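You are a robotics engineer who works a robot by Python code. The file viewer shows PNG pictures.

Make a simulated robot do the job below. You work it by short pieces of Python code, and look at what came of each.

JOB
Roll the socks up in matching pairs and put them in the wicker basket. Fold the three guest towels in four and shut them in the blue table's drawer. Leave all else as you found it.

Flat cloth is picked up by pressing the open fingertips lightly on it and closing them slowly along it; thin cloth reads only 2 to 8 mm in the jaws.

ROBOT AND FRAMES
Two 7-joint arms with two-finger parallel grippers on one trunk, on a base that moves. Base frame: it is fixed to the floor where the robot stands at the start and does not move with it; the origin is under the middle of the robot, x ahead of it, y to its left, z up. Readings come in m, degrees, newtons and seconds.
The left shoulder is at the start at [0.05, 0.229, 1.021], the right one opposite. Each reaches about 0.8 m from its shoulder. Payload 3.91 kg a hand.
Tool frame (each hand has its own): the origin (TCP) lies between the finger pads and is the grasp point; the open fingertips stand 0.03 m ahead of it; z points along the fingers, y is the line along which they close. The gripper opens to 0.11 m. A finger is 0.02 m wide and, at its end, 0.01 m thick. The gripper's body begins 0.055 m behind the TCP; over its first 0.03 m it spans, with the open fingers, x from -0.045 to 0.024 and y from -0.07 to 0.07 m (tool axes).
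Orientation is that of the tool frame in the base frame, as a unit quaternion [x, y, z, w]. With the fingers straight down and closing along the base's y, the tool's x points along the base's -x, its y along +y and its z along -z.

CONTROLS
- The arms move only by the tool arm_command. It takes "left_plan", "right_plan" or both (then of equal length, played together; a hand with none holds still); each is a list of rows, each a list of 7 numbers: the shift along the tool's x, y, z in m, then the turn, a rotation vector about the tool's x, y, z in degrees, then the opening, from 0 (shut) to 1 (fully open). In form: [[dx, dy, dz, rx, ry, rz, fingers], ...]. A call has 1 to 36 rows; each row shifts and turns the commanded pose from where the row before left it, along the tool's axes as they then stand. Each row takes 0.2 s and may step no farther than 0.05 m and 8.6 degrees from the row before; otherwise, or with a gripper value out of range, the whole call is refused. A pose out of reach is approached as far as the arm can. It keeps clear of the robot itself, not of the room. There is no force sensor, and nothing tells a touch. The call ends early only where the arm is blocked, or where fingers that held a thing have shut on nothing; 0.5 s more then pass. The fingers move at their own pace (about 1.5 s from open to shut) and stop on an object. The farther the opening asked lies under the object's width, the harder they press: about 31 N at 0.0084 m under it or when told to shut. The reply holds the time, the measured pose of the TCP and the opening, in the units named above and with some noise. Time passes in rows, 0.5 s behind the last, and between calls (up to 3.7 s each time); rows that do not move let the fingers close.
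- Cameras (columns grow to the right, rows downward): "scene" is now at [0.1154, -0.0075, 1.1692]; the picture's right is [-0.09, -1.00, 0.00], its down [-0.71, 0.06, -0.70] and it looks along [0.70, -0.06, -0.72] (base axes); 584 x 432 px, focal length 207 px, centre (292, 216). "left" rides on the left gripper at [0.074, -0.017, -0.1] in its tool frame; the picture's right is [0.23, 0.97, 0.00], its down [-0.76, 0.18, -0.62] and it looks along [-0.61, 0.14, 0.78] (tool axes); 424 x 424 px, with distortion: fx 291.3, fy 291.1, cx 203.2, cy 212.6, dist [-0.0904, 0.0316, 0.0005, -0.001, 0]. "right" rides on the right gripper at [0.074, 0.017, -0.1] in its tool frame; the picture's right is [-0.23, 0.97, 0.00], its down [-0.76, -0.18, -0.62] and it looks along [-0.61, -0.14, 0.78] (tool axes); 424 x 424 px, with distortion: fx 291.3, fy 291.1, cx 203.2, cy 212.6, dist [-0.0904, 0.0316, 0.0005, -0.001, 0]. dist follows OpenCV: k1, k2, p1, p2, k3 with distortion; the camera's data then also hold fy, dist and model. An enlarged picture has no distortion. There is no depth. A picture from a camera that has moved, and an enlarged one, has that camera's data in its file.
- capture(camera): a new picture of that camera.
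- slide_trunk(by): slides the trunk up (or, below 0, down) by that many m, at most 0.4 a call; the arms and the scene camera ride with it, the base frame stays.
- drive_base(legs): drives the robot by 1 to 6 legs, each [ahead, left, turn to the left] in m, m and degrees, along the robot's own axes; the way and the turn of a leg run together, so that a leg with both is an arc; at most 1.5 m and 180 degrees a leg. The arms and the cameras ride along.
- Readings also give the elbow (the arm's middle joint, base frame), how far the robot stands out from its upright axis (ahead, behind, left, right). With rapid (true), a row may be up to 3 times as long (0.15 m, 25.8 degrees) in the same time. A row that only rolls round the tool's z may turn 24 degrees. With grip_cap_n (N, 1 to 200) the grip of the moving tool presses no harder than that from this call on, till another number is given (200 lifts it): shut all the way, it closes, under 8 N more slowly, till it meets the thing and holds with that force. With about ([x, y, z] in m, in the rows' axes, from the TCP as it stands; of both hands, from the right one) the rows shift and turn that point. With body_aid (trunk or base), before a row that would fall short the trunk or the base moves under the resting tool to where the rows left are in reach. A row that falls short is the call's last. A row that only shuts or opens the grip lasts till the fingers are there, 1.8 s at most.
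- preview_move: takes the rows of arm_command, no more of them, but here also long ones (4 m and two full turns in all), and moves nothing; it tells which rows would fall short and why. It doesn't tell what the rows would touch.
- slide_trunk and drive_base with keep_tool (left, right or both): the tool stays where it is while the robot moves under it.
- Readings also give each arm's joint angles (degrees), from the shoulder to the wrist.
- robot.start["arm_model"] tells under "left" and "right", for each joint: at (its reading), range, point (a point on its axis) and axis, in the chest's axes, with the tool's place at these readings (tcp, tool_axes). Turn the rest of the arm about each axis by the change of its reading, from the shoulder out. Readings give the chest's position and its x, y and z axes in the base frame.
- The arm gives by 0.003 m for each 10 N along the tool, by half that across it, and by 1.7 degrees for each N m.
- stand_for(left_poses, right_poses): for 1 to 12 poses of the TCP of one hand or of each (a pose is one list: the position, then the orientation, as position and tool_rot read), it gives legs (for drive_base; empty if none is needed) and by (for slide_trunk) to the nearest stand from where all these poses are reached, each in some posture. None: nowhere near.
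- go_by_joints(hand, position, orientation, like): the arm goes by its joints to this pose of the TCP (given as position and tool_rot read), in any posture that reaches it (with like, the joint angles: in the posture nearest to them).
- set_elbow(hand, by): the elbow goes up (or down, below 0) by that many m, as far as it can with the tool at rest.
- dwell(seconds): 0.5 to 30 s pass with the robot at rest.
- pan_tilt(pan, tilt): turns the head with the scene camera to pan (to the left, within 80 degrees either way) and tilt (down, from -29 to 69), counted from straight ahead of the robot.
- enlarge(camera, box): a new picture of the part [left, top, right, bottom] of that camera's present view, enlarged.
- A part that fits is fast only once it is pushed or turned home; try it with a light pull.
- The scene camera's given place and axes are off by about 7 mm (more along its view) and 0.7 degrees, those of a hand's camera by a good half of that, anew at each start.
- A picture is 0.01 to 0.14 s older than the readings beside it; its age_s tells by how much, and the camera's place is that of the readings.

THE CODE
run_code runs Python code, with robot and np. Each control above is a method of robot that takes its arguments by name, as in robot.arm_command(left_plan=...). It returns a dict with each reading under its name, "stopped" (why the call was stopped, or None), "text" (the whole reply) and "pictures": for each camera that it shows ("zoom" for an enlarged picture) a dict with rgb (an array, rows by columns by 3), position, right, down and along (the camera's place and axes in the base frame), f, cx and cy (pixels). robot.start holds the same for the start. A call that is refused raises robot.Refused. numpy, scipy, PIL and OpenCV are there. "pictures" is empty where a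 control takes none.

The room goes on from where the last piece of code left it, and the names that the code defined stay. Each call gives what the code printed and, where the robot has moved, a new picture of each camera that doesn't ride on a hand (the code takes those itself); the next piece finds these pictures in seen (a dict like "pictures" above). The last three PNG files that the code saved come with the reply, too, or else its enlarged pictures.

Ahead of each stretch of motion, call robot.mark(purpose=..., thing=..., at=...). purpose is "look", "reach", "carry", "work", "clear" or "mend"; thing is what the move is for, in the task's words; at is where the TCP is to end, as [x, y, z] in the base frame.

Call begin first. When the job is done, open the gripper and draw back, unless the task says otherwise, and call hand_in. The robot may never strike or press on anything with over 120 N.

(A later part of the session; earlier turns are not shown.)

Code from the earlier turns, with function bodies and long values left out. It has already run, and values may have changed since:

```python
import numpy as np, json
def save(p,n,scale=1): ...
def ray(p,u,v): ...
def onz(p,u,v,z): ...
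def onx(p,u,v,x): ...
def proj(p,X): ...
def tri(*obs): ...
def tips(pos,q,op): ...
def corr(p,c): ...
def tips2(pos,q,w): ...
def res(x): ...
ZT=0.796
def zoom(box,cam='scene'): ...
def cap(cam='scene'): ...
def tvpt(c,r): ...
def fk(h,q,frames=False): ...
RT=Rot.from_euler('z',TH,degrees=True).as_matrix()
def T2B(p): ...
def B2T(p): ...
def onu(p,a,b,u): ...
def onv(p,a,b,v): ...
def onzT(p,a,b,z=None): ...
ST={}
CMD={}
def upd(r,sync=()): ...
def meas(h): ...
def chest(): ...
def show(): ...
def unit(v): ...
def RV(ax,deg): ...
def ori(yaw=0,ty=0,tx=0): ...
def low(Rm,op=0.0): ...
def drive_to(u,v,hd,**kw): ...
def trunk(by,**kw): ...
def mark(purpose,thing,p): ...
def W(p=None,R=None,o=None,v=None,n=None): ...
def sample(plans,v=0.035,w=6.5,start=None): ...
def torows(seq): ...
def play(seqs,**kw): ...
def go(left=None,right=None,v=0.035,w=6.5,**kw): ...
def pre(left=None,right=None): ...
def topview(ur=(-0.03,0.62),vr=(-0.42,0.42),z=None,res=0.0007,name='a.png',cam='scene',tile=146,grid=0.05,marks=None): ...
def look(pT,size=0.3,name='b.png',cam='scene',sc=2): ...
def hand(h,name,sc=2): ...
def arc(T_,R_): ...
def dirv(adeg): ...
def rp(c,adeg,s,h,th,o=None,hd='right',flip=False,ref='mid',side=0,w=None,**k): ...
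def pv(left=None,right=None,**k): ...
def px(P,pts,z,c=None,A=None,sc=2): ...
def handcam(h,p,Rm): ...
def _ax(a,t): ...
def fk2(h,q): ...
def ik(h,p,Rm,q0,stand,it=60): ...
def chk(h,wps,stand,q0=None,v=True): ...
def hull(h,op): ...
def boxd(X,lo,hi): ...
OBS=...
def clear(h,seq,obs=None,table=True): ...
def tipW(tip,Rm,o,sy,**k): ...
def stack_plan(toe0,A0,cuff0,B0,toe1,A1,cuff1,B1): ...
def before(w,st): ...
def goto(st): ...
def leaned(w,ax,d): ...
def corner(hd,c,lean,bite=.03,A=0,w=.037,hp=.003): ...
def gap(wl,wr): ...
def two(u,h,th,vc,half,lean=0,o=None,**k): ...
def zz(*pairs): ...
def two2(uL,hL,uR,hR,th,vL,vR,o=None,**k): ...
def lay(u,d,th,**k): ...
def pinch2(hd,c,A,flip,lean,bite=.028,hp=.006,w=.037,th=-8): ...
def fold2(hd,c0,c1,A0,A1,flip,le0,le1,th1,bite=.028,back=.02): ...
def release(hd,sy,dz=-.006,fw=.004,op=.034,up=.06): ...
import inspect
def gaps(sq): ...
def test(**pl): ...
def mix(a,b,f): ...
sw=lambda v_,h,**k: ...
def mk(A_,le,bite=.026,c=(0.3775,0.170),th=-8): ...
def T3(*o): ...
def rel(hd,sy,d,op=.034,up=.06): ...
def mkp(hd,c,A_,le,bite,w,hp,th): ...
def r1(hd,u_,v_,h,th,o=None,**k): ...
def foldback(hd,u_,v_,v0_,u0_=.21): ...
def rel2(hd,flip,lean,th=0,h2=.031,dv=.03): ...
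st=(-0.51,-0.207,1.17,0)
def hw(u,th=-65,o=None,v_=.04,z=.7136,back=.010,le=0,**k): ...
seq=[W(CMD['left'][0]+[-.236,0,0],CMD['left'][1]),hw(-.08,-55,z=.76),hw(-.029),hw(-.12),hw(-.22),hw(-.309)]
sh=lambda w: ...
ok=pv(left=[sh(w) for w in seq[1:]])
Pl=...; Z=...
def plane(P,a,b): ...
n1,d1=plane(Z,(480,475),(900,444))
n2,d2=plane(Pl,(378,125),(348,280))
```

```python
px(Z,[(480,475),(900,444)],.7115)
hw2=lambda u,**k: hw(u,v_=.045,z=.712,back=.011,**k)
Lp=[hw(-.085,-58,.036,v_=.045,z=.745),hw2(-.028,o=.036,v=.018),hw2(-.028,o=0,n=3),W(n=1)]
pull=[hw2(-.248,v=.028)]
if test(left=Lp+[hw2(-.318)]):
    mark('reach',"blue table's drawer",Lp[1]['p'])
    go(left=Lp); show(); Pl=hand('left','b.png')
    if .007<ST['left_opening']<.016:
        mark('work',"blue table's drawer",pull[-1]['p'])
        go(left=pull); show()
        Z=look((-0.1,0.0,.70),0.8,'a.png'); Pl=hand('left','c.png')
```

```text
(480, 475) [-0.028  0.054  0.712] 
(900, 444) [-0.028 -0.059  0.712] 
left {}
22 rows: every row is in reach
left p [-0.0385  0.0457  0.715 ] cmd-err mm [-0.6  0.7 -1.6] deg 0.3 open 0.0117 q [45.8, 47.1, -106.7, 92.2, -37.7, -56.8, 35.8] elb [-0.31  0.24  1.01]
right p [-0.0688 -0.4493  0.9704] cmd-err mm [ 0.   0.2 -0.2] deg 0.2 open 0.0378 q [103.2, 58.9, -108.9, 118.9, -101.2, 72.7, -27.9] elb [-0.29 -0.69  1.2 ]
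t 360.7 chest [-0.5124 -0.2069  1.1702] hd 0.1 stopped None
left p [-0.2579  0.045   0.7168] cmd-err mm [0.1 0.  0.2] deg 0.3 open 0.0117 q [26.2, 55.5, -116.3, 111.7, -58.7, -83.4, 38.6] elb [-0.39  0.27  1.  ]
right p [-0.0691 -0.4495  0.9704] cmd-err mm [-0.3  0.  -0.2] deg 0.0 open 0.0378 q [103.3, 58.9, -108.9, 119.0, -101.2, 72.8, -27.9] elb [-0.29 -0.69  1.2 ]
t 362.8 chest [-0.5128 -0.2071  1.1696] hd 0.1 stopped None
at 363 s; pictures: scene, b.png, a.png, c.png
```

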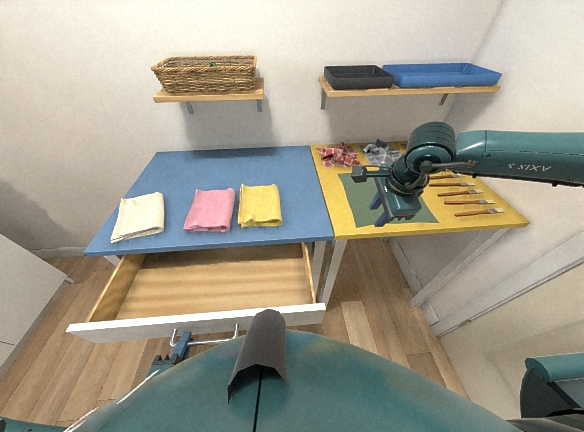

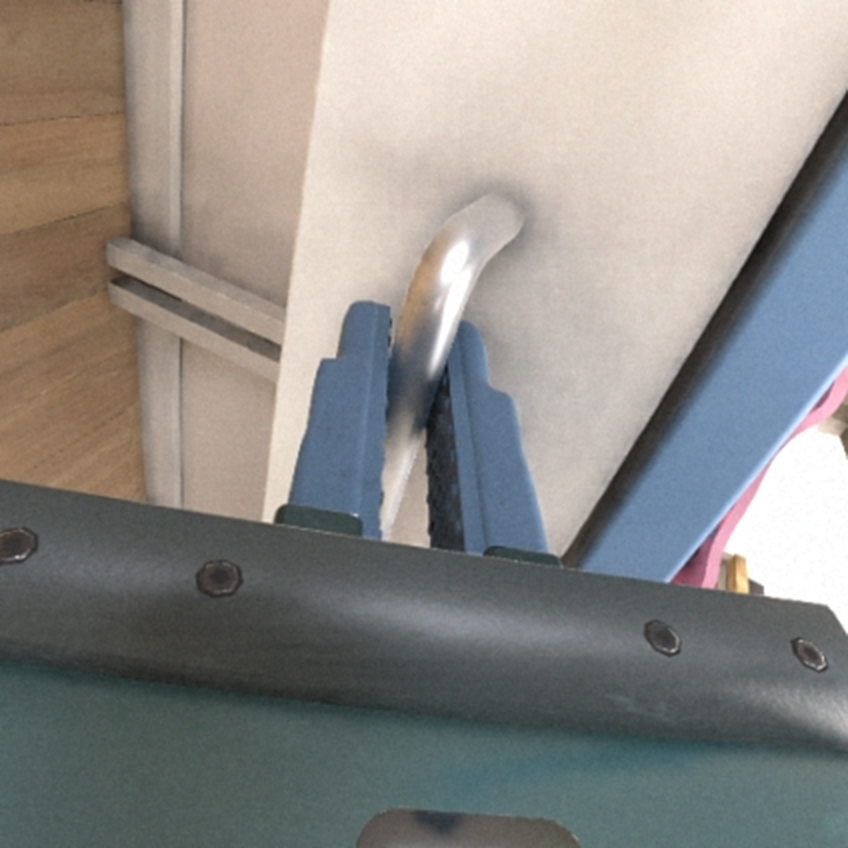

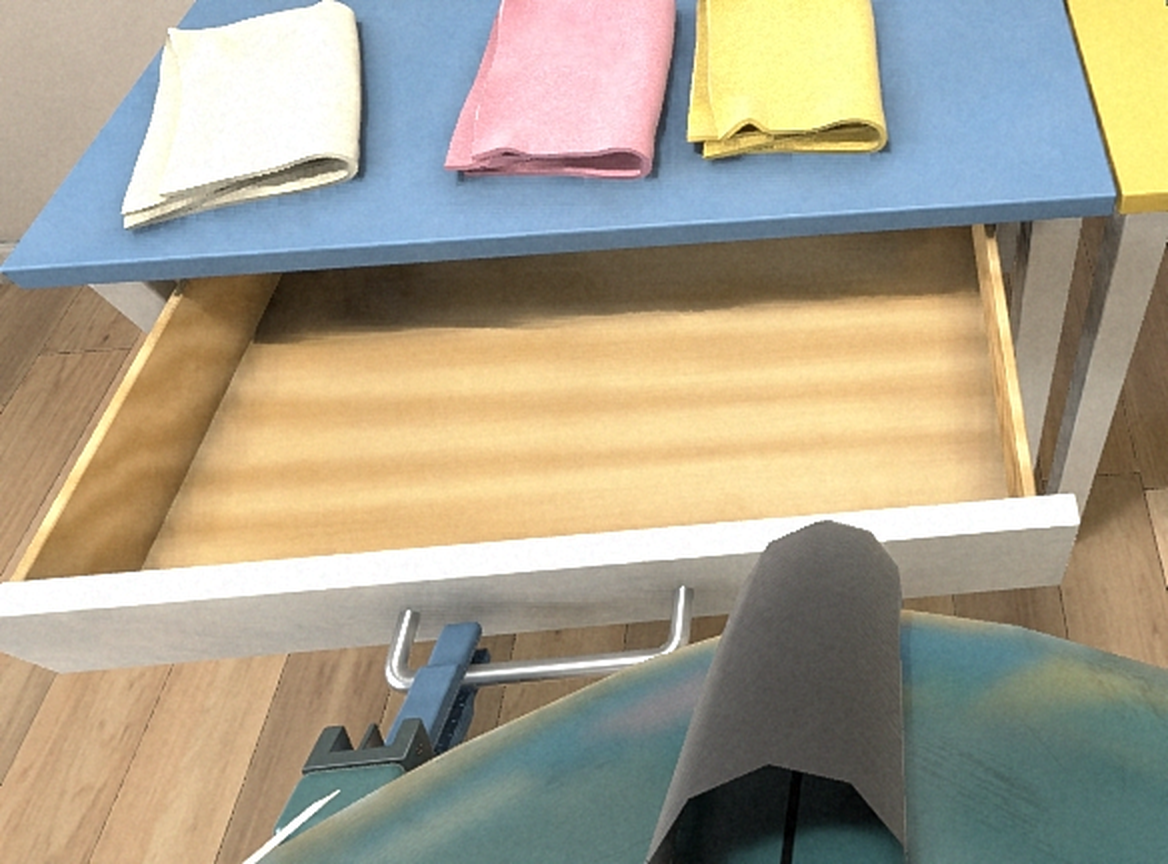

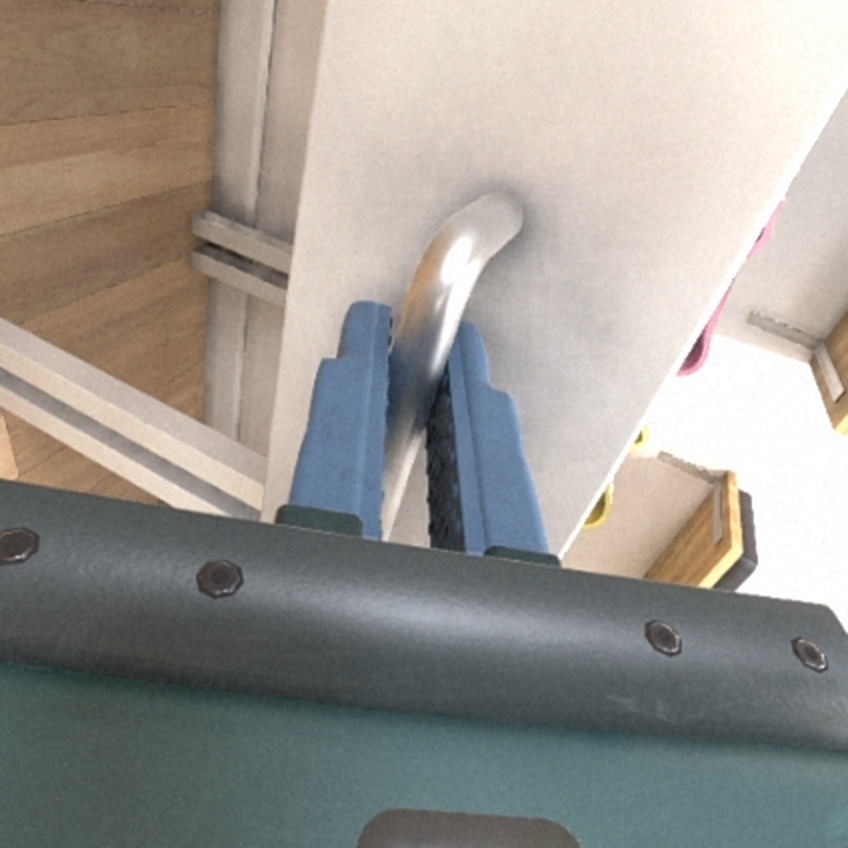

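```python
def onv(P,a,b,v_):
    o,d=ray(P,a/2,b/2); o=B2T(o); d=d@RT; return o+d*(v_-o[1])/d[1]
print('panel', onu(Z,1079/2,526/2,-.213), onu(Z,1060/2,584/2,-.213), onu(Z,60/2,674/2,-.213))
zt=onu(Z,1079/2,526/2,-.213)[2]; px(Z,[(1073,494),(20,581),(600,535)],zt)
for zs in(.745,.755,.765):
    print('sides',zs); px(Z,[(184,281),(26,578),(984,228),(1019,495)],zs)
for vs in(.275,.28,.285,.29): print('floor',vs,onv(Z,280,274,vs),onv(Z,142,568,vs),onv(Z,973,230,-vs),onv(Z,1005,495,-vs))
```

```text
panel [-0.213  -0.3134  0.7727] [-0.213  -0.3132  0.6687] [-0.213   0.3069  0.664 ]
(1073, 494) [-0.195 -0.313  0.773] 
(20, 581) [-0.195  0.266  0.773] 
(600, 535) [-0.196 -0.045  0.773] 
sides 0.745
(184, 281) [0.017 0.293 0.745] 
(26, 578) [-0.184  0.288  0.745] 
(984, 228) [ 0.016 -0.288  0.745] 
(1019, 495) [-0.183 -0.286  0.745] 
sides 0.755
(184, 281) [0.009 0.284 0.755] 
(26, 578) [-0.187  0.28   0.755] 
(984, 228) [ 0.009 -0.287  0.755] 
(1019, 495) [-0.187 -0.284  0.755] 
sides 0.765
(184, 281) [0.002 0.275 0.765] 
(26, 578) [-0.191  0.271  0.765] 
(984, 228) [ 0.002 -0.286  0.765] 
(1019, 495) [-0.19  -0.283  0.765] 
floor 0.275 [0.0623 0.275  0.6824] [-0.1595  0.275   0.6802] [-0.016  -0.275   0.7883] [-0.1897 -0.275   0.7651]
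floor 0.28 [0.067 0.28  0.676] [-0.1571  0.28    0.6738] [ 0.0157 -0.28    0.7442] [-0.1726 -0.28    0.719 ]
floor 0.285 [0.0716 0.285  0.6696] [-0.1547  0.285   0.6673] [ 0.0474 -0.285   0.7001] [-0.1555 -0.285   0.6729]
floor 0.29 [0.0762 0.29   0.6631] [-0.1524  0.29    0.6609] [ 0.0791 -0.29    0.656 ] [-0.1384 -0.29    0.6269]
at 363 s; pictures: none, as the robot has not moved
```

```python
OUT=.28; ZF=.672
OBS['panel']=([.007-OUT,-.313,.663],[.025-OUT,.313,.774])
OBS['sideL']=([.025-OUT,.283,.665],[.1,.296,.754]); OBS['sideR']=([.025-OUT,-.296,.665],[.1,-.283,.754])
OBS['top']=([0,-.378,.774],[.585,.378,ZT]); OBS['floor']=([.025-OUT,-.29,.66],[.1,.29,ZF])
pull=[hw2(-.028-OUT,v=.022)]
cC=np.array([0.043,0.232]); 
pre=rp(cC,17,.046,.05,-10,.075,hd='left',ref='front')
p_,R_=pull[0]['p'],pull[0]['R']
Lp=[W(o=.034,n=2),W(p_-R_[:,2]*.028+[0,.006,.008]),W((-.325,.085,.80),ori(-90,0,-50)),W((-.22,.15,.885),ori(-84,0,-30),.05),W((-.05,.215,.895),ori(-77,0,-15),.075),pre]
if test(left=pull+Lp):
    mark('work',"blue table's drawer",pull[0]['p']); go(left=pull); show()
```

```text
left {'panel': -0.009, 'top': 0.036, 'floor': 0.023}
22 rows: left hand would fall short: row 10, 11, 12, 13, 14, 15, 16 (row 10: joint 4 at its end (1 is at the shoulder); short by 0.012 m and 2.0 degrees; another posture of the arm reaches the last pose; with body_aid the robot looks for a place from which the rows are in reach)
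at 363 s; pictures: scene
```

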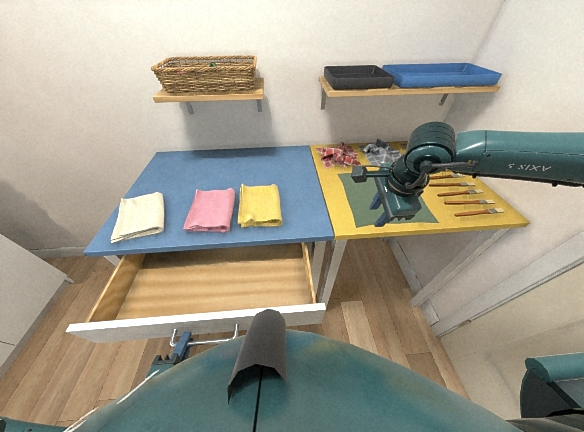

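```python
Lp=[W(o=.034,n=2),W(p_-R_[:,2]*.028+[0,.012,.008]),W((-.33,.14,.775),ori(-90,0,-45)),W((-.27,.21,.845),ori(-86,0,-27),.05),W((-.06,.225,.885),ori(-77,0,-14),.075),pre]
sq=sample(dict(left=Lp),start=dict(left=(p_,R_,0))); clear('left',sq['left'])
if pv(left=pull+Lp):
    mark('work',"blue table's drawer",pull[0]['p']); go(left=pull); show()
    if np.linalg.norm(meas('left')[0]-p_)<.004 and ST['left_opening']>.008:
        mark('reach','cream guest towel',pre['p']); go(left=Lp,v=.04); show()
        Pc=look((0.1,.23,ZT+.01),0.35,'a.png'); Pl=hand('left','b.png')
```

```text
left {'panel': 0.008, 'top': 0.036, 'floor': 0.046}
23 rows: every row is in reach
left p [-0.3171  0.0446  0.7174] cmd-err mm [ 0.8 -0.4  0.8] deg 0.4 open 0.0117 q [20.0, 54.7, -120.0, 111.9, -64.6, -91.0, 39.7] elb [-0.41  0.26  0.98]
right p [-0.0692 -0.4496  0.9702] cmd-err mm [-0.4 -0.1 -0.4] deg 0.0 open 0.0378 q [103.3, 58.9, -108.9, 119.0, -101.1, 72.8, -28.0] elb [-0.29 -0.69  1.2 ]
t 364.0 chest [-0.5129 -0.2074  1.1695] hd 0.1 stopped None
left p [0.0472 0.2325 0.8696] cmd-err mm [ 0.5 -0.6  0.1] deg 0.3 open 0.0748 q [50.5, 47.3, -40.8, 66.6, 55.7, -85.5, -66.7] elb [-0.28  0.24  1.04]
right p [-0.0692 -0.4494  0.9705] cmd-err mm [-0.4  0.1 -0.1] deg 0.0 open 0.0378 q [103.2, 58.9, -108.9, 119.0, -101.3, 72.7, -27.9] elb [-0.29 -0.69  1.2 ]
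t 368.2 chest [-0.513  -0.2073  1.1701] hd 0.1 stopped None
at 368 s; pictures: scene, a.png, b.png
```

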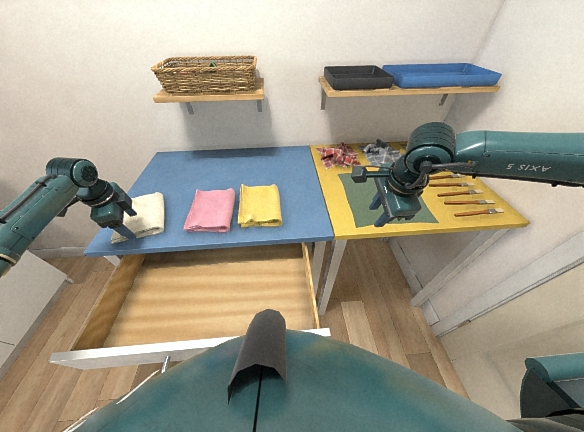

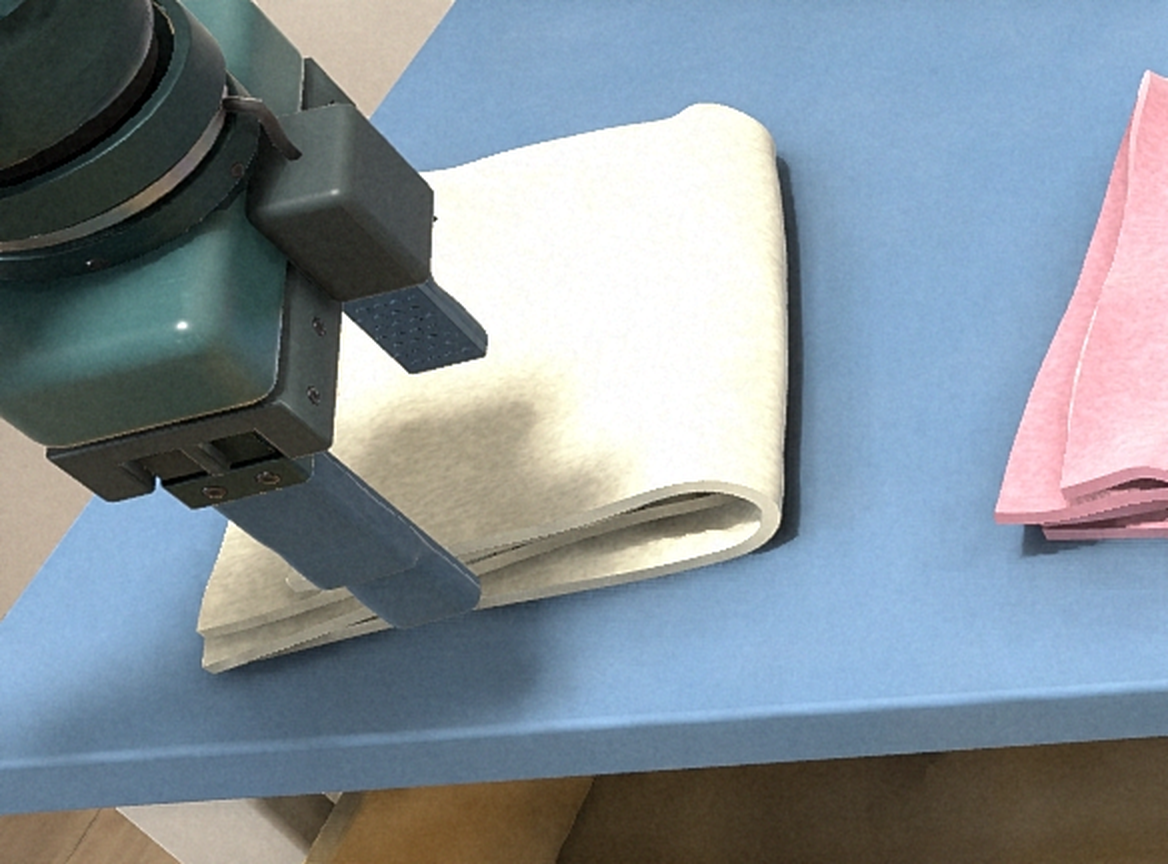

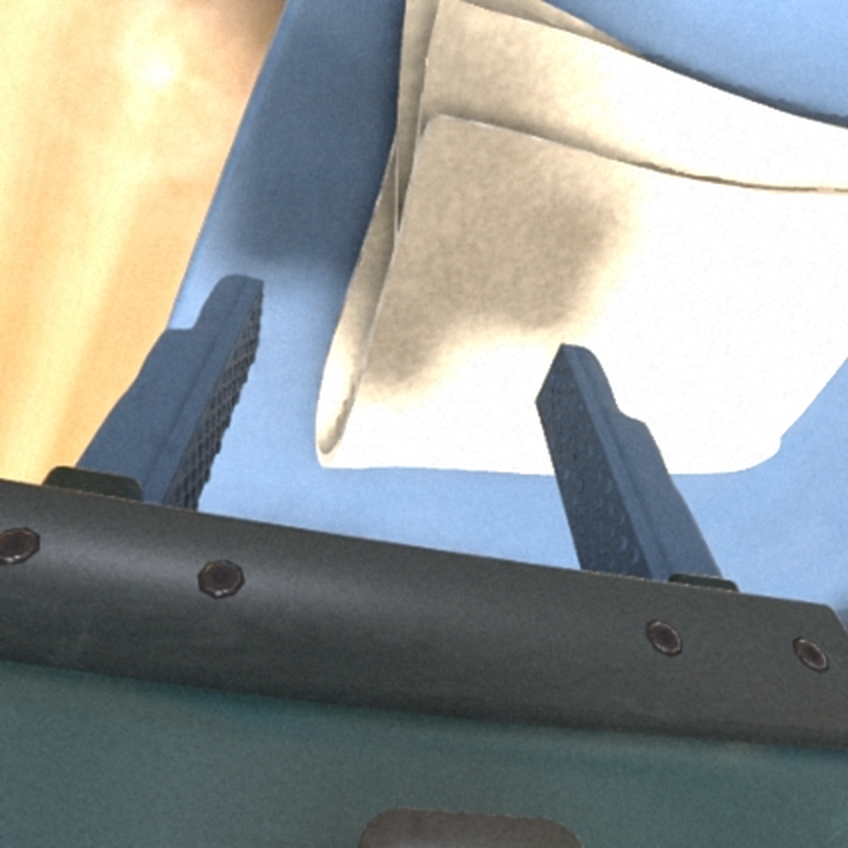

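```python
pp=cC+dirv(17)[:2]*.048
g=lambda u_,v_,A_,h,th,o=.075,**k: rp((u_,v_),A_,0,h,th,o,hd='left',ref='front',**k)
Lp=[g(pp[0],pp[1],17,.013,-7,v=.014),g(pp[0]-.028,pp[1]-.002,15,.013,-7,v=.012)]
Pc0=Pc
if test(left=Lp):
    mark('work','cream guest towel',Lp[-1]['p']); go(left=Lp); show()
    Pc=look((0.1,.23,ZT+.01),0.35,'a.png'); Pl=hand('left','b.png')
```

```text
left {'top': 0.003}
6 rows: every row is in reach
left p [0.022  0.2336 0.8346] cmd-err mm [ 0.6  0.2 -0.1] deg 0.1 open 0.0748 q [45.2, 48.8, -40.6, 68.4, 57.3, -83.9, -67.9] elb [-0.3   0.25  1.03]
right p [-0.0692 -0.4496  0.9704] cmd-err mm [-0.4 -0.1 -0.2] deg 0.0 open 0.0378 q [103.2, 58.9, -108.9, 118.9, -101.3, 72.7, -27.9] elb [-0.29 -0.69  1.2 ]
t 370.5 chest [-0.513  -0.2075  1.1701] hd 0.1 stopped None
at 370 s; pictures: scene, a.png, b.png
```

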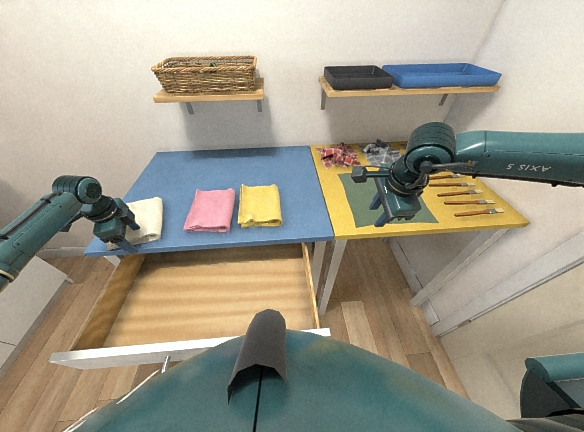

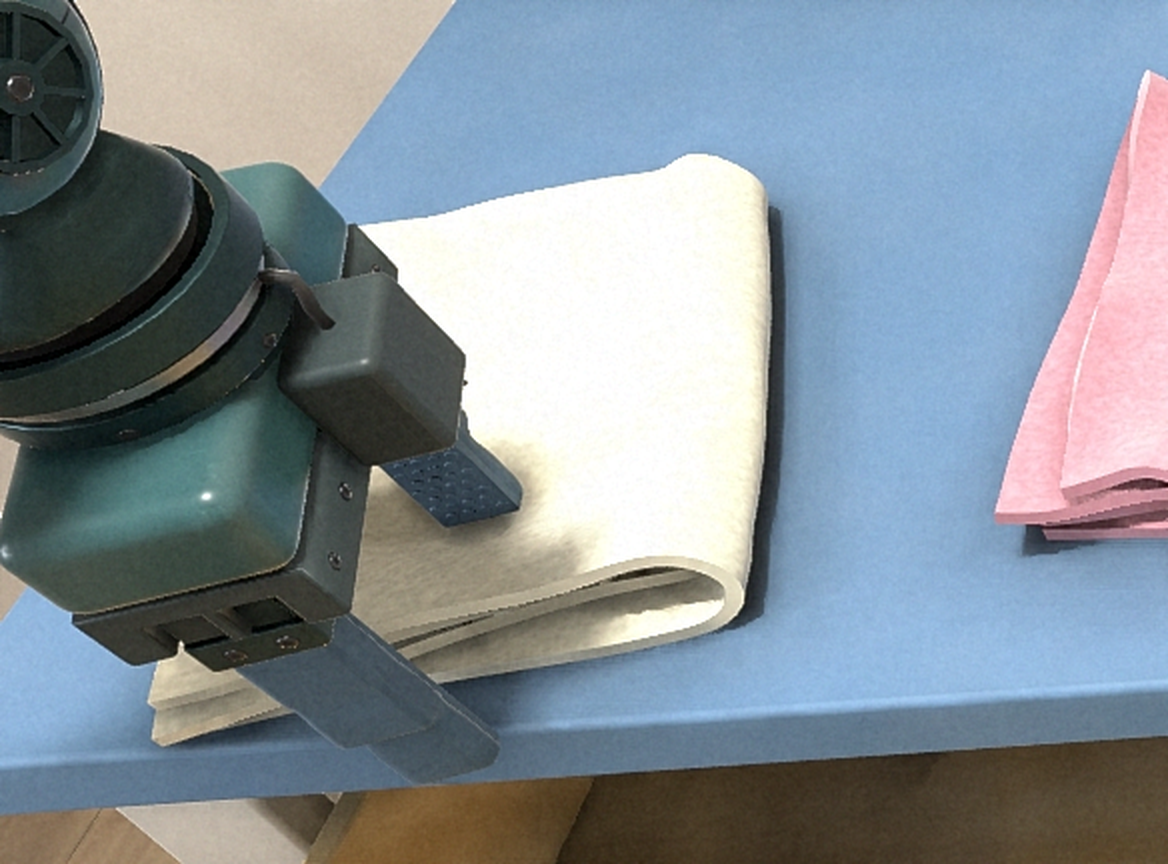

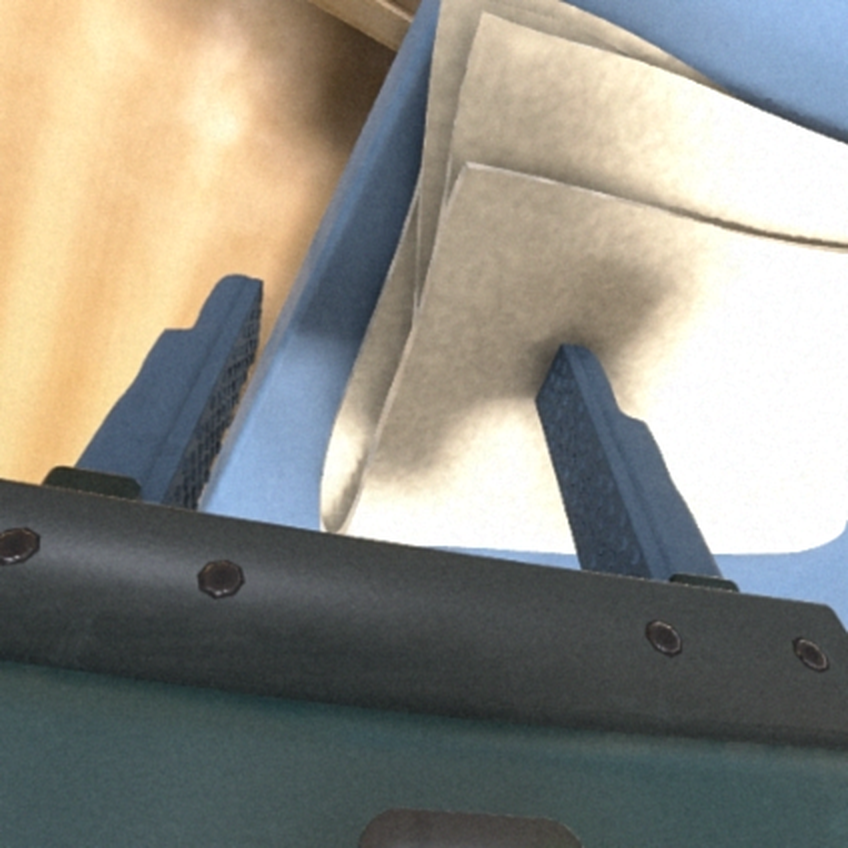

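```python
vq=pp[1]-.004
Lp=[g(.035,vq,11,.013,-30,v=.014),g(.001,vq,7,.013,-62,v=.014)]
Cl=[g(-.003,vq,7,.014,-62,.016,n=5),g(-.003,vq,7,.014,-62,0,w=.014,n=1),W(n=1)]
if test(left=Lp+Cl):
    mark('work','cream guest towel',Lp[-1]['p']); go(left=Lp); show()
    Pc=look((0.03,.23,ZT),0.35,'a.png'); Pl=hand('left','b.png')
```

```text
left {'sideL': 0.029, 'top': 0.008}
17 rows: every row is in reach
left p [-0.042   0.2364  0.7906] cmd-err mm [ 0.8 -0.3  0.1] deg 0.2 open 0.0748 q [-11.9, 55.8, -14.9, 97.6, -13.0, -22.4, -17.5] elb [-0.48  0.28  0.99]
right p [-0.0692 -0.4497  0.9704] cmd-err mm [-0.4 -0.2 -0.2] deg 0.0 open 0.0378 q [103.3, 58.9, -108.9, 119.0, -101.1, 72.8, -28.0] elb [-0.29 -0.69  1.2 ]
t 372.9 chest [-0.5128 -0.2074  1.1695] hd 0.1 stopped None
at 373 s; pictures: scene, a.png, b.png
```

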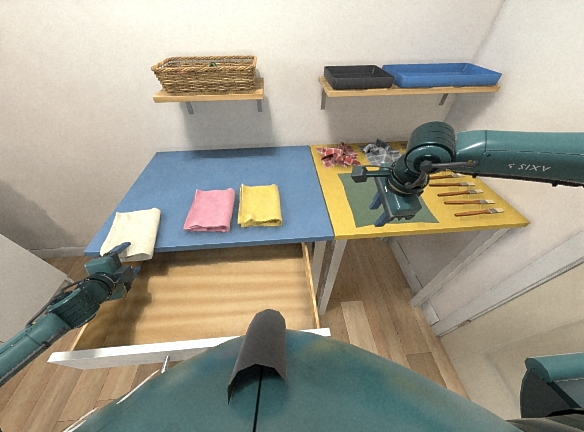

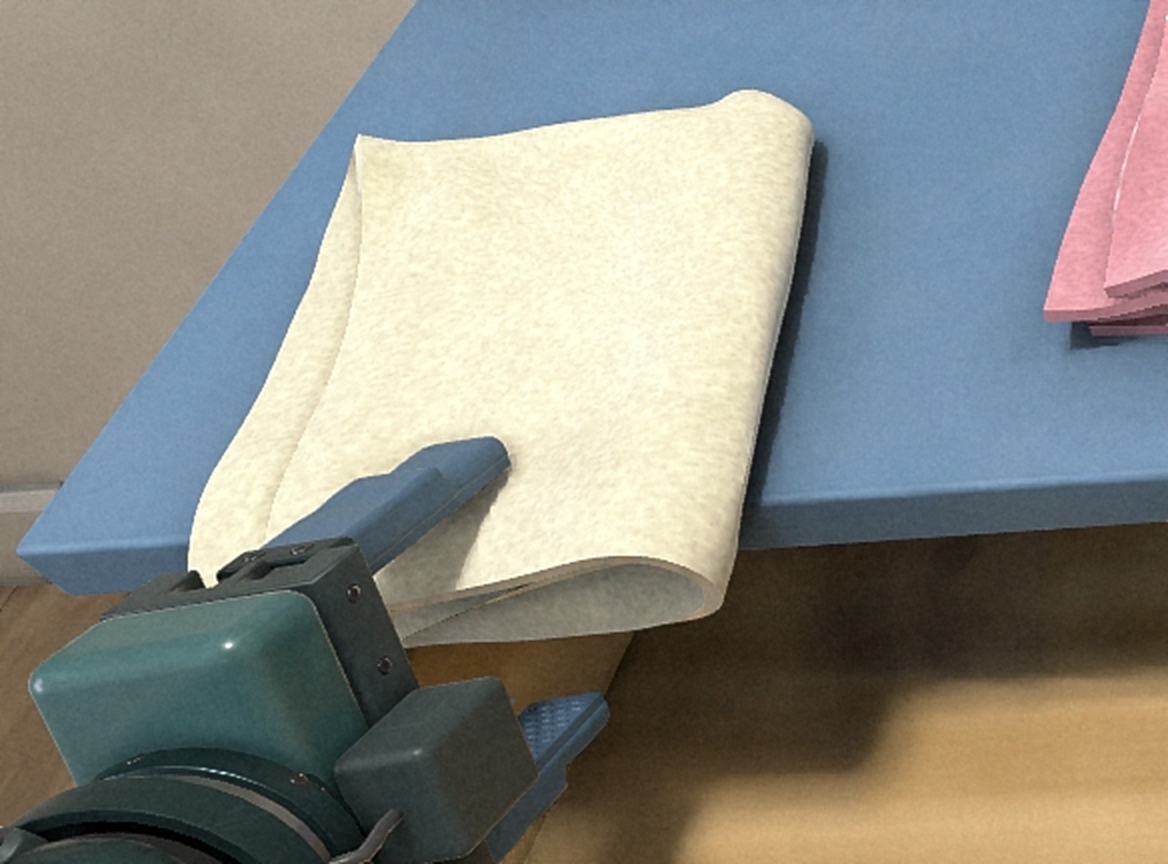

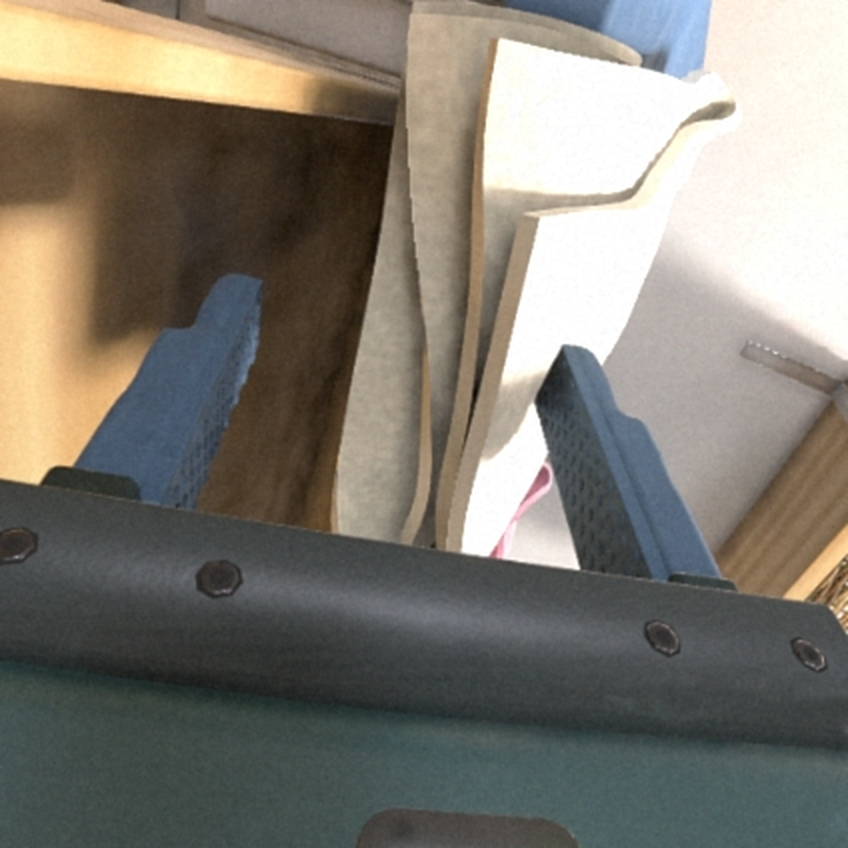

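```python
mark('reach','cream guest towel',Cl[1]['p']); go(left=Cl); show()
Pc=look((0.03,.23,ZT),0.35,'a.png'); Pl=hand('left','b.png')
```

```text
left p [-0.032   0.238   0.8185] cmd-err mm [ 0.6 -0.4  0.1] deg 0.3 open 0.0112 q [-9.6, 60.9, -16.6, 100.6, -7.0, -25.3, -17.8] elb [-0.47  0.29  1.01]
right p [-0.0691 -0.4496  0.9704] cmd-err mm [-0.3 -0.1 -0.2] deg 0.0 open 0.0378 q [103.3, 58.9, -108.9, 119.0, -101.2, 72.8, -27.9] elb [-0.29 -0.69  1.2 ]
t 375.0 chest [-0.5128 -0.2074  1.1695] hd 0.1 stopped None
at 375 s; pictures: scene, a.png, b.png
```

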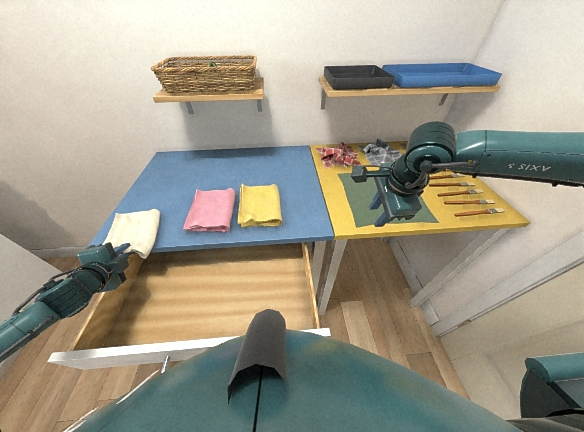

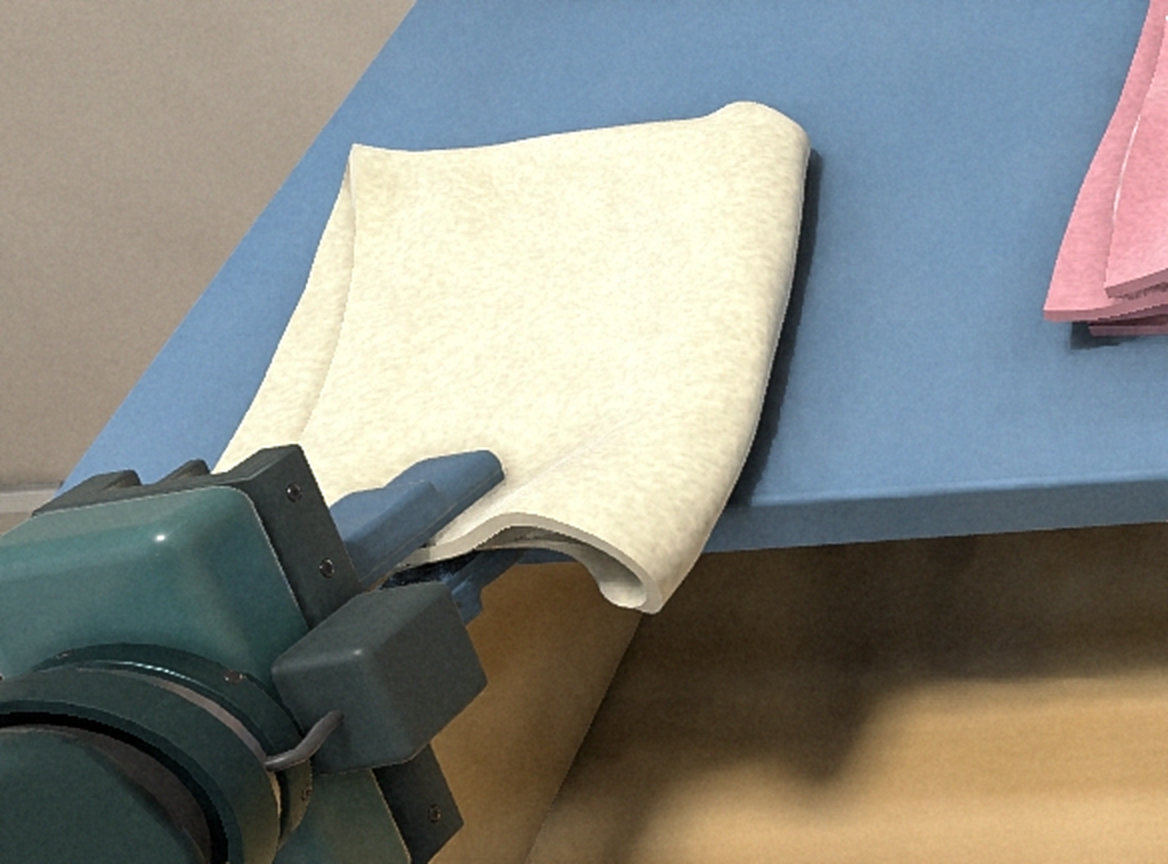

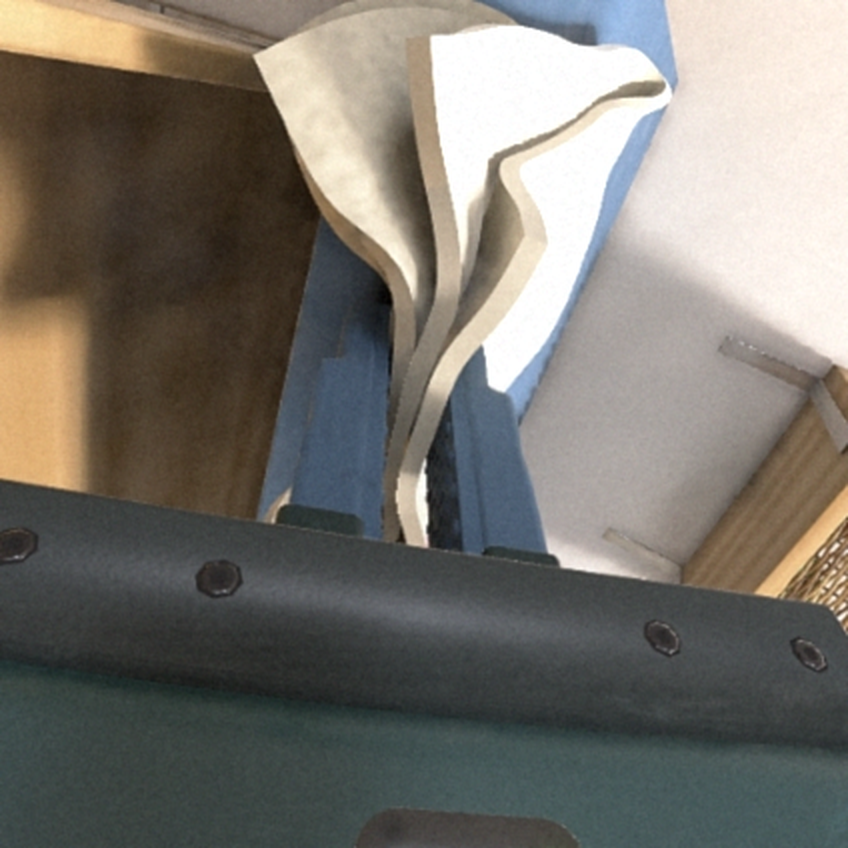

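```python
m=lambda u_,v_,A_,h,th,o=None,**k: rp((u_,v_),A_,0,h,th,o,hd='left',**k)
Lp=[m(-.045,.228,5,.05,-56,v=.022),m(-.10,.195,1,.095,-48,v=.022),m(-.115,.188,0,.085,-45,v=.012)]
if test(left=Lp):
    mark('carry','cream guest towel',Lp[-1]['p']); go(left=Lp); show()
    Pc=look((-.08,.19,ZT),0.45,'a.png'); Pl=hand('left','b.png'); Pr=hand('right','c.png')
```

```text
left {'sideL': 0.041, 'top': 0.01}
9 rows: every row is in reach
left p [-0.1361  0.1875  0.9021] cmd-err mm [ 0.2 -0.5 -0.6] deg 0.2 open 0.0112 q [-56.7, 70.2, 32.4, 131.6, 32.7, -42.1, -43.5] elb [-0.53  0.32  1.1 ]
right p [-0.0694 -0.4496  0.97  ] cmd-err mm [-0.6 -0.1 -0.6] deg 0.2 open 0.0378 q [103.2, 58.9, -108.9, 118.9, -101.3, 72.7, -27.9] elb [-0.29 -0.69  1.2 ]
t 377.6 chest [-0.5129 -0.2074  1.17  ] hd 0.1 stopped None
at 379 s; pictures: scene, a.png, b.png, c.png
```

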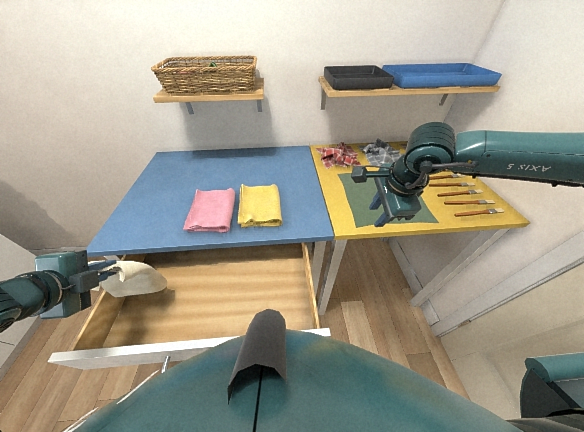

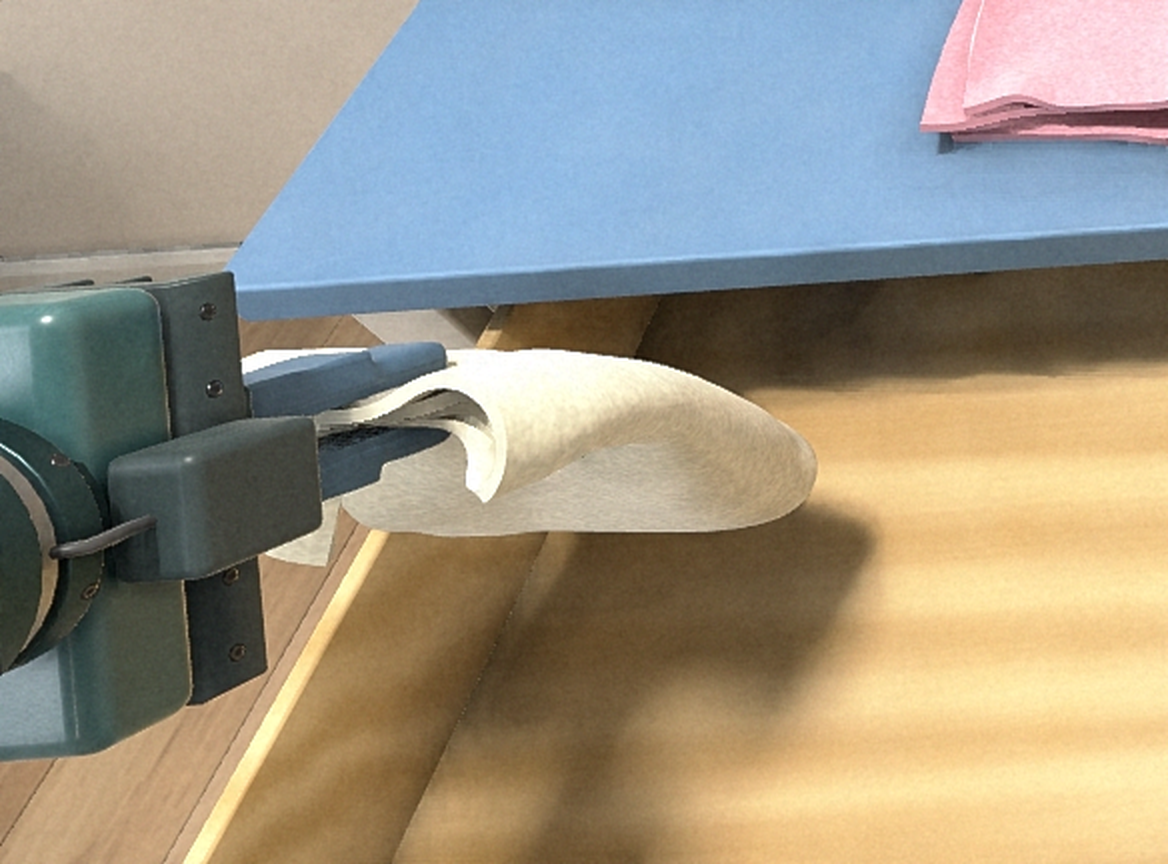

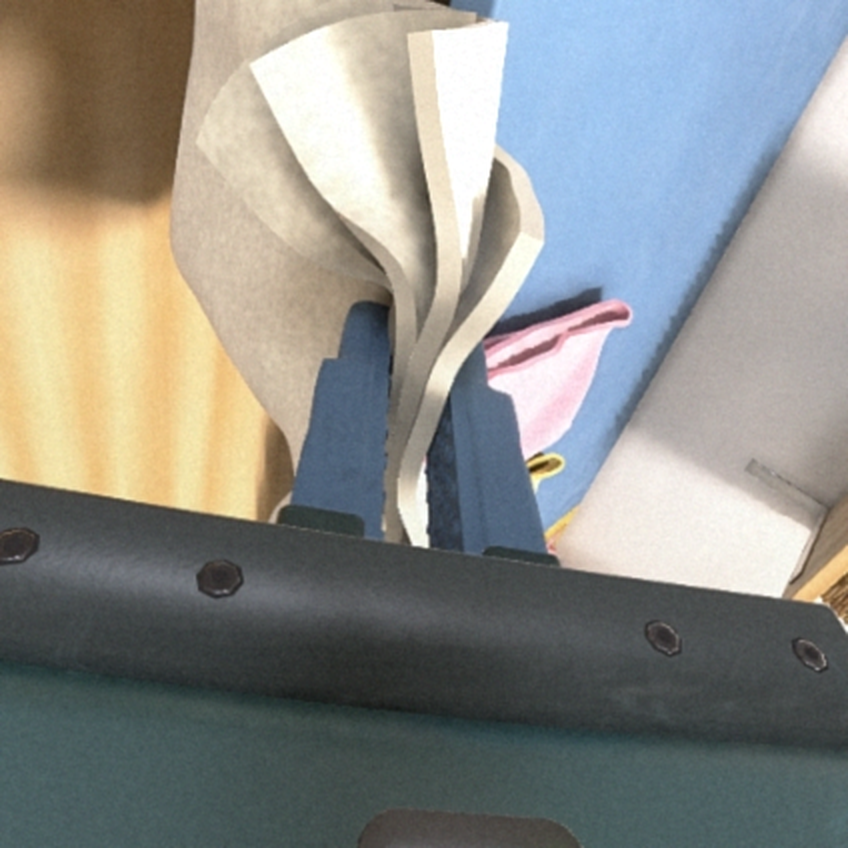

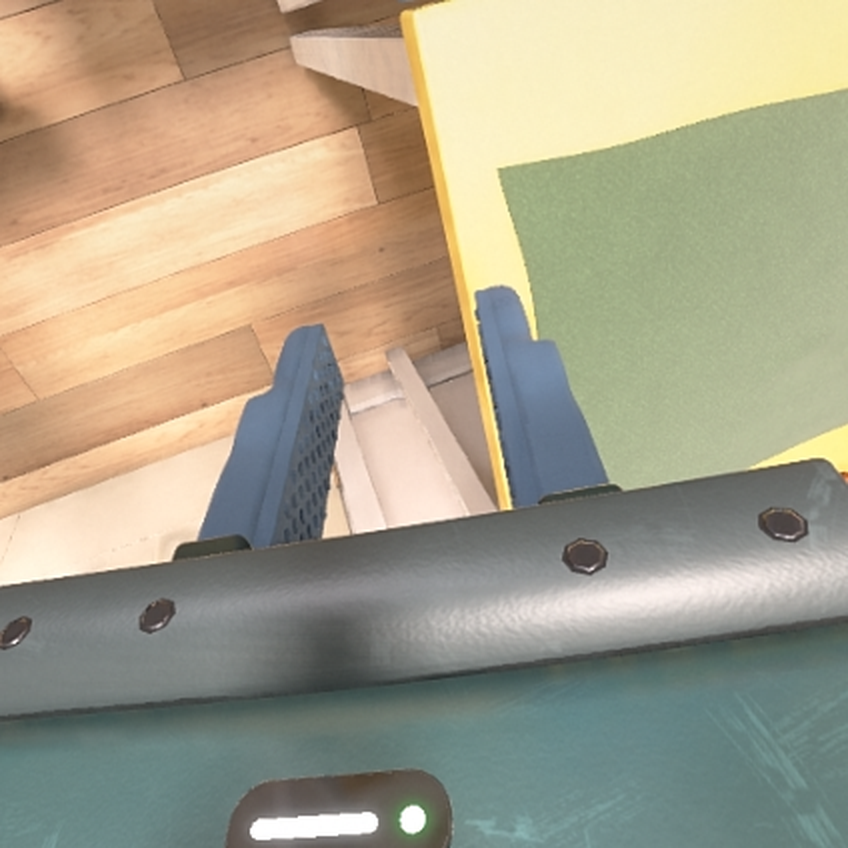

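```python
for h in(-.04,-.055,-.07): px(Pc,[(545,532),(815,470),(400,530)],ZT+h); px(Pl,[(172,240),(192,60)],ZT+h); print()
Lp=[m(-.062,.186,0,.03,-40,v=.022),m(-.066,.186,0,.005,-36,v=.014),m(-.105,.186,0,-.035,-28,v=.018),m(-.15,.186,0,-.072,-16,v=.018),m(-.172,.186,0,-.092,-10,v=.014)]
st=(*chest()[0],0); test(left=Lp); chk('left',Lp,st)
```

```text
(545, 532) [-0.1    0.218  0.756] 
(815, 470) [-0.082  0.12   0.756] 
(400, 530) [-0.095  0.275  0.756] 
(172, 240) [-0.115  0.161  0.756] 
(192, 60) [-0.108  0.225  0.756] 

(545, 532) [-0.092  0.229  0.741] 
(815, 470) [-0.073  0.129  0.741] 
(400, 530) [-0.087  0.289  0.741] 
(172, 240) [-0.107  0.154  0.741] 
(192, 60) [-0.1    0.222  0.741] 

(545, 532) [-0.084  0.241  0.726] 
(815, 470) [-0.065  0.138  0.726] 
(400, 530) [-0.079  0.302  0.726] 
(172, 240) [-0.1    0.146  0.726] 
(192, 60) [-0.091  0.219  0.726] 

left {'panel': 0.002, 'floor': 0.031}
14 rows: every row is in reach
[-0.081  0.186  0.849] [-53. 114.   5. 117.   5. -28.  20.] err 0.000 0.0 margin 13 j1 elb [-0.35  0.3   1.23]
[-0.084  0.186  0.826] [-59. 123.   4. 114.  -0. -26.  33.] err 0.000 0.0 margin 7 j1 elb [-0.31  0.28  1.24]
[-0.119  0.186  0.788] [-64. 125.   3. 113.   4. -24.  31.] err 0.000 0.0 margin 2 j1 elb [-0.29  0.28  1.23]
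[-0.158  0.186  0.753] [-66. 128.   3. 111.  23. -19.  17.] err 0.029 3.2 margin 0 j1 elb [-0.28  0.26  1.23]
[-0.177  0.186  0.734] [-66. 130.   4. 109.  35. -17.   7.] err 0.060 6.6 margin 0 j1 elb [-0.27  0.26  1.23]
at 382 s; pictures: scene
```

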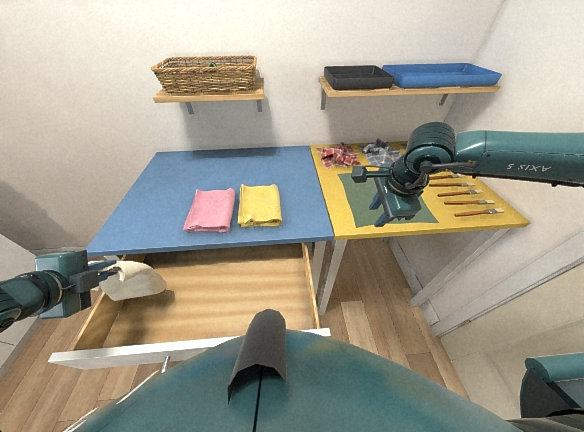

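```python
vq=.175
Lp=[m(-.056,vq,0,.035,-40,v=.02),m(-.058,vq,0,.012,-37,v=.012),m(-.098,vq,0,-.028,-29,v=.016),m(-.14,vq,0,-.066,-18,v=.016),m(-.166,vq,0,-.09,-9,v=.013)]
if test(left=Lp):
    mark('carry','cream guest towel',Lp[-1]['p']); go(left=Lp); show()
    Pc=look((-.11,.18,ZF),0.42,'a.png'); Pl=hand('left','b.png')
```

```text
left {'panel': 0.007, 'floor': 0.033}
16 rows: every row is in reach
left p [-0.1695  0.1745  0.7352] cmd-err mm [ 1.2 -0.5 -0.9] deg 0.2 open 0.011 q [0.0, 66.7, -32.2, 107.9, 50.4, -62.1, -57.0] elb [-0.45  0.3   1.04]
right p [-0.0693 -0.4497  0.9704] cmd-err mm [-0.5 -0.1 -0.2] deg 0.0 open 0.0378 q [103.4, 58.9, -108.9, 119.0, -101.1, 72.8, -28.0] elb [-0.29 -0.69  1.2 ]
t 386.1 chest [-0.5132 -0.2072  1.1692] hd 0.1 stopped None
at 387 s; pictures: scene, a.png, b.png
```

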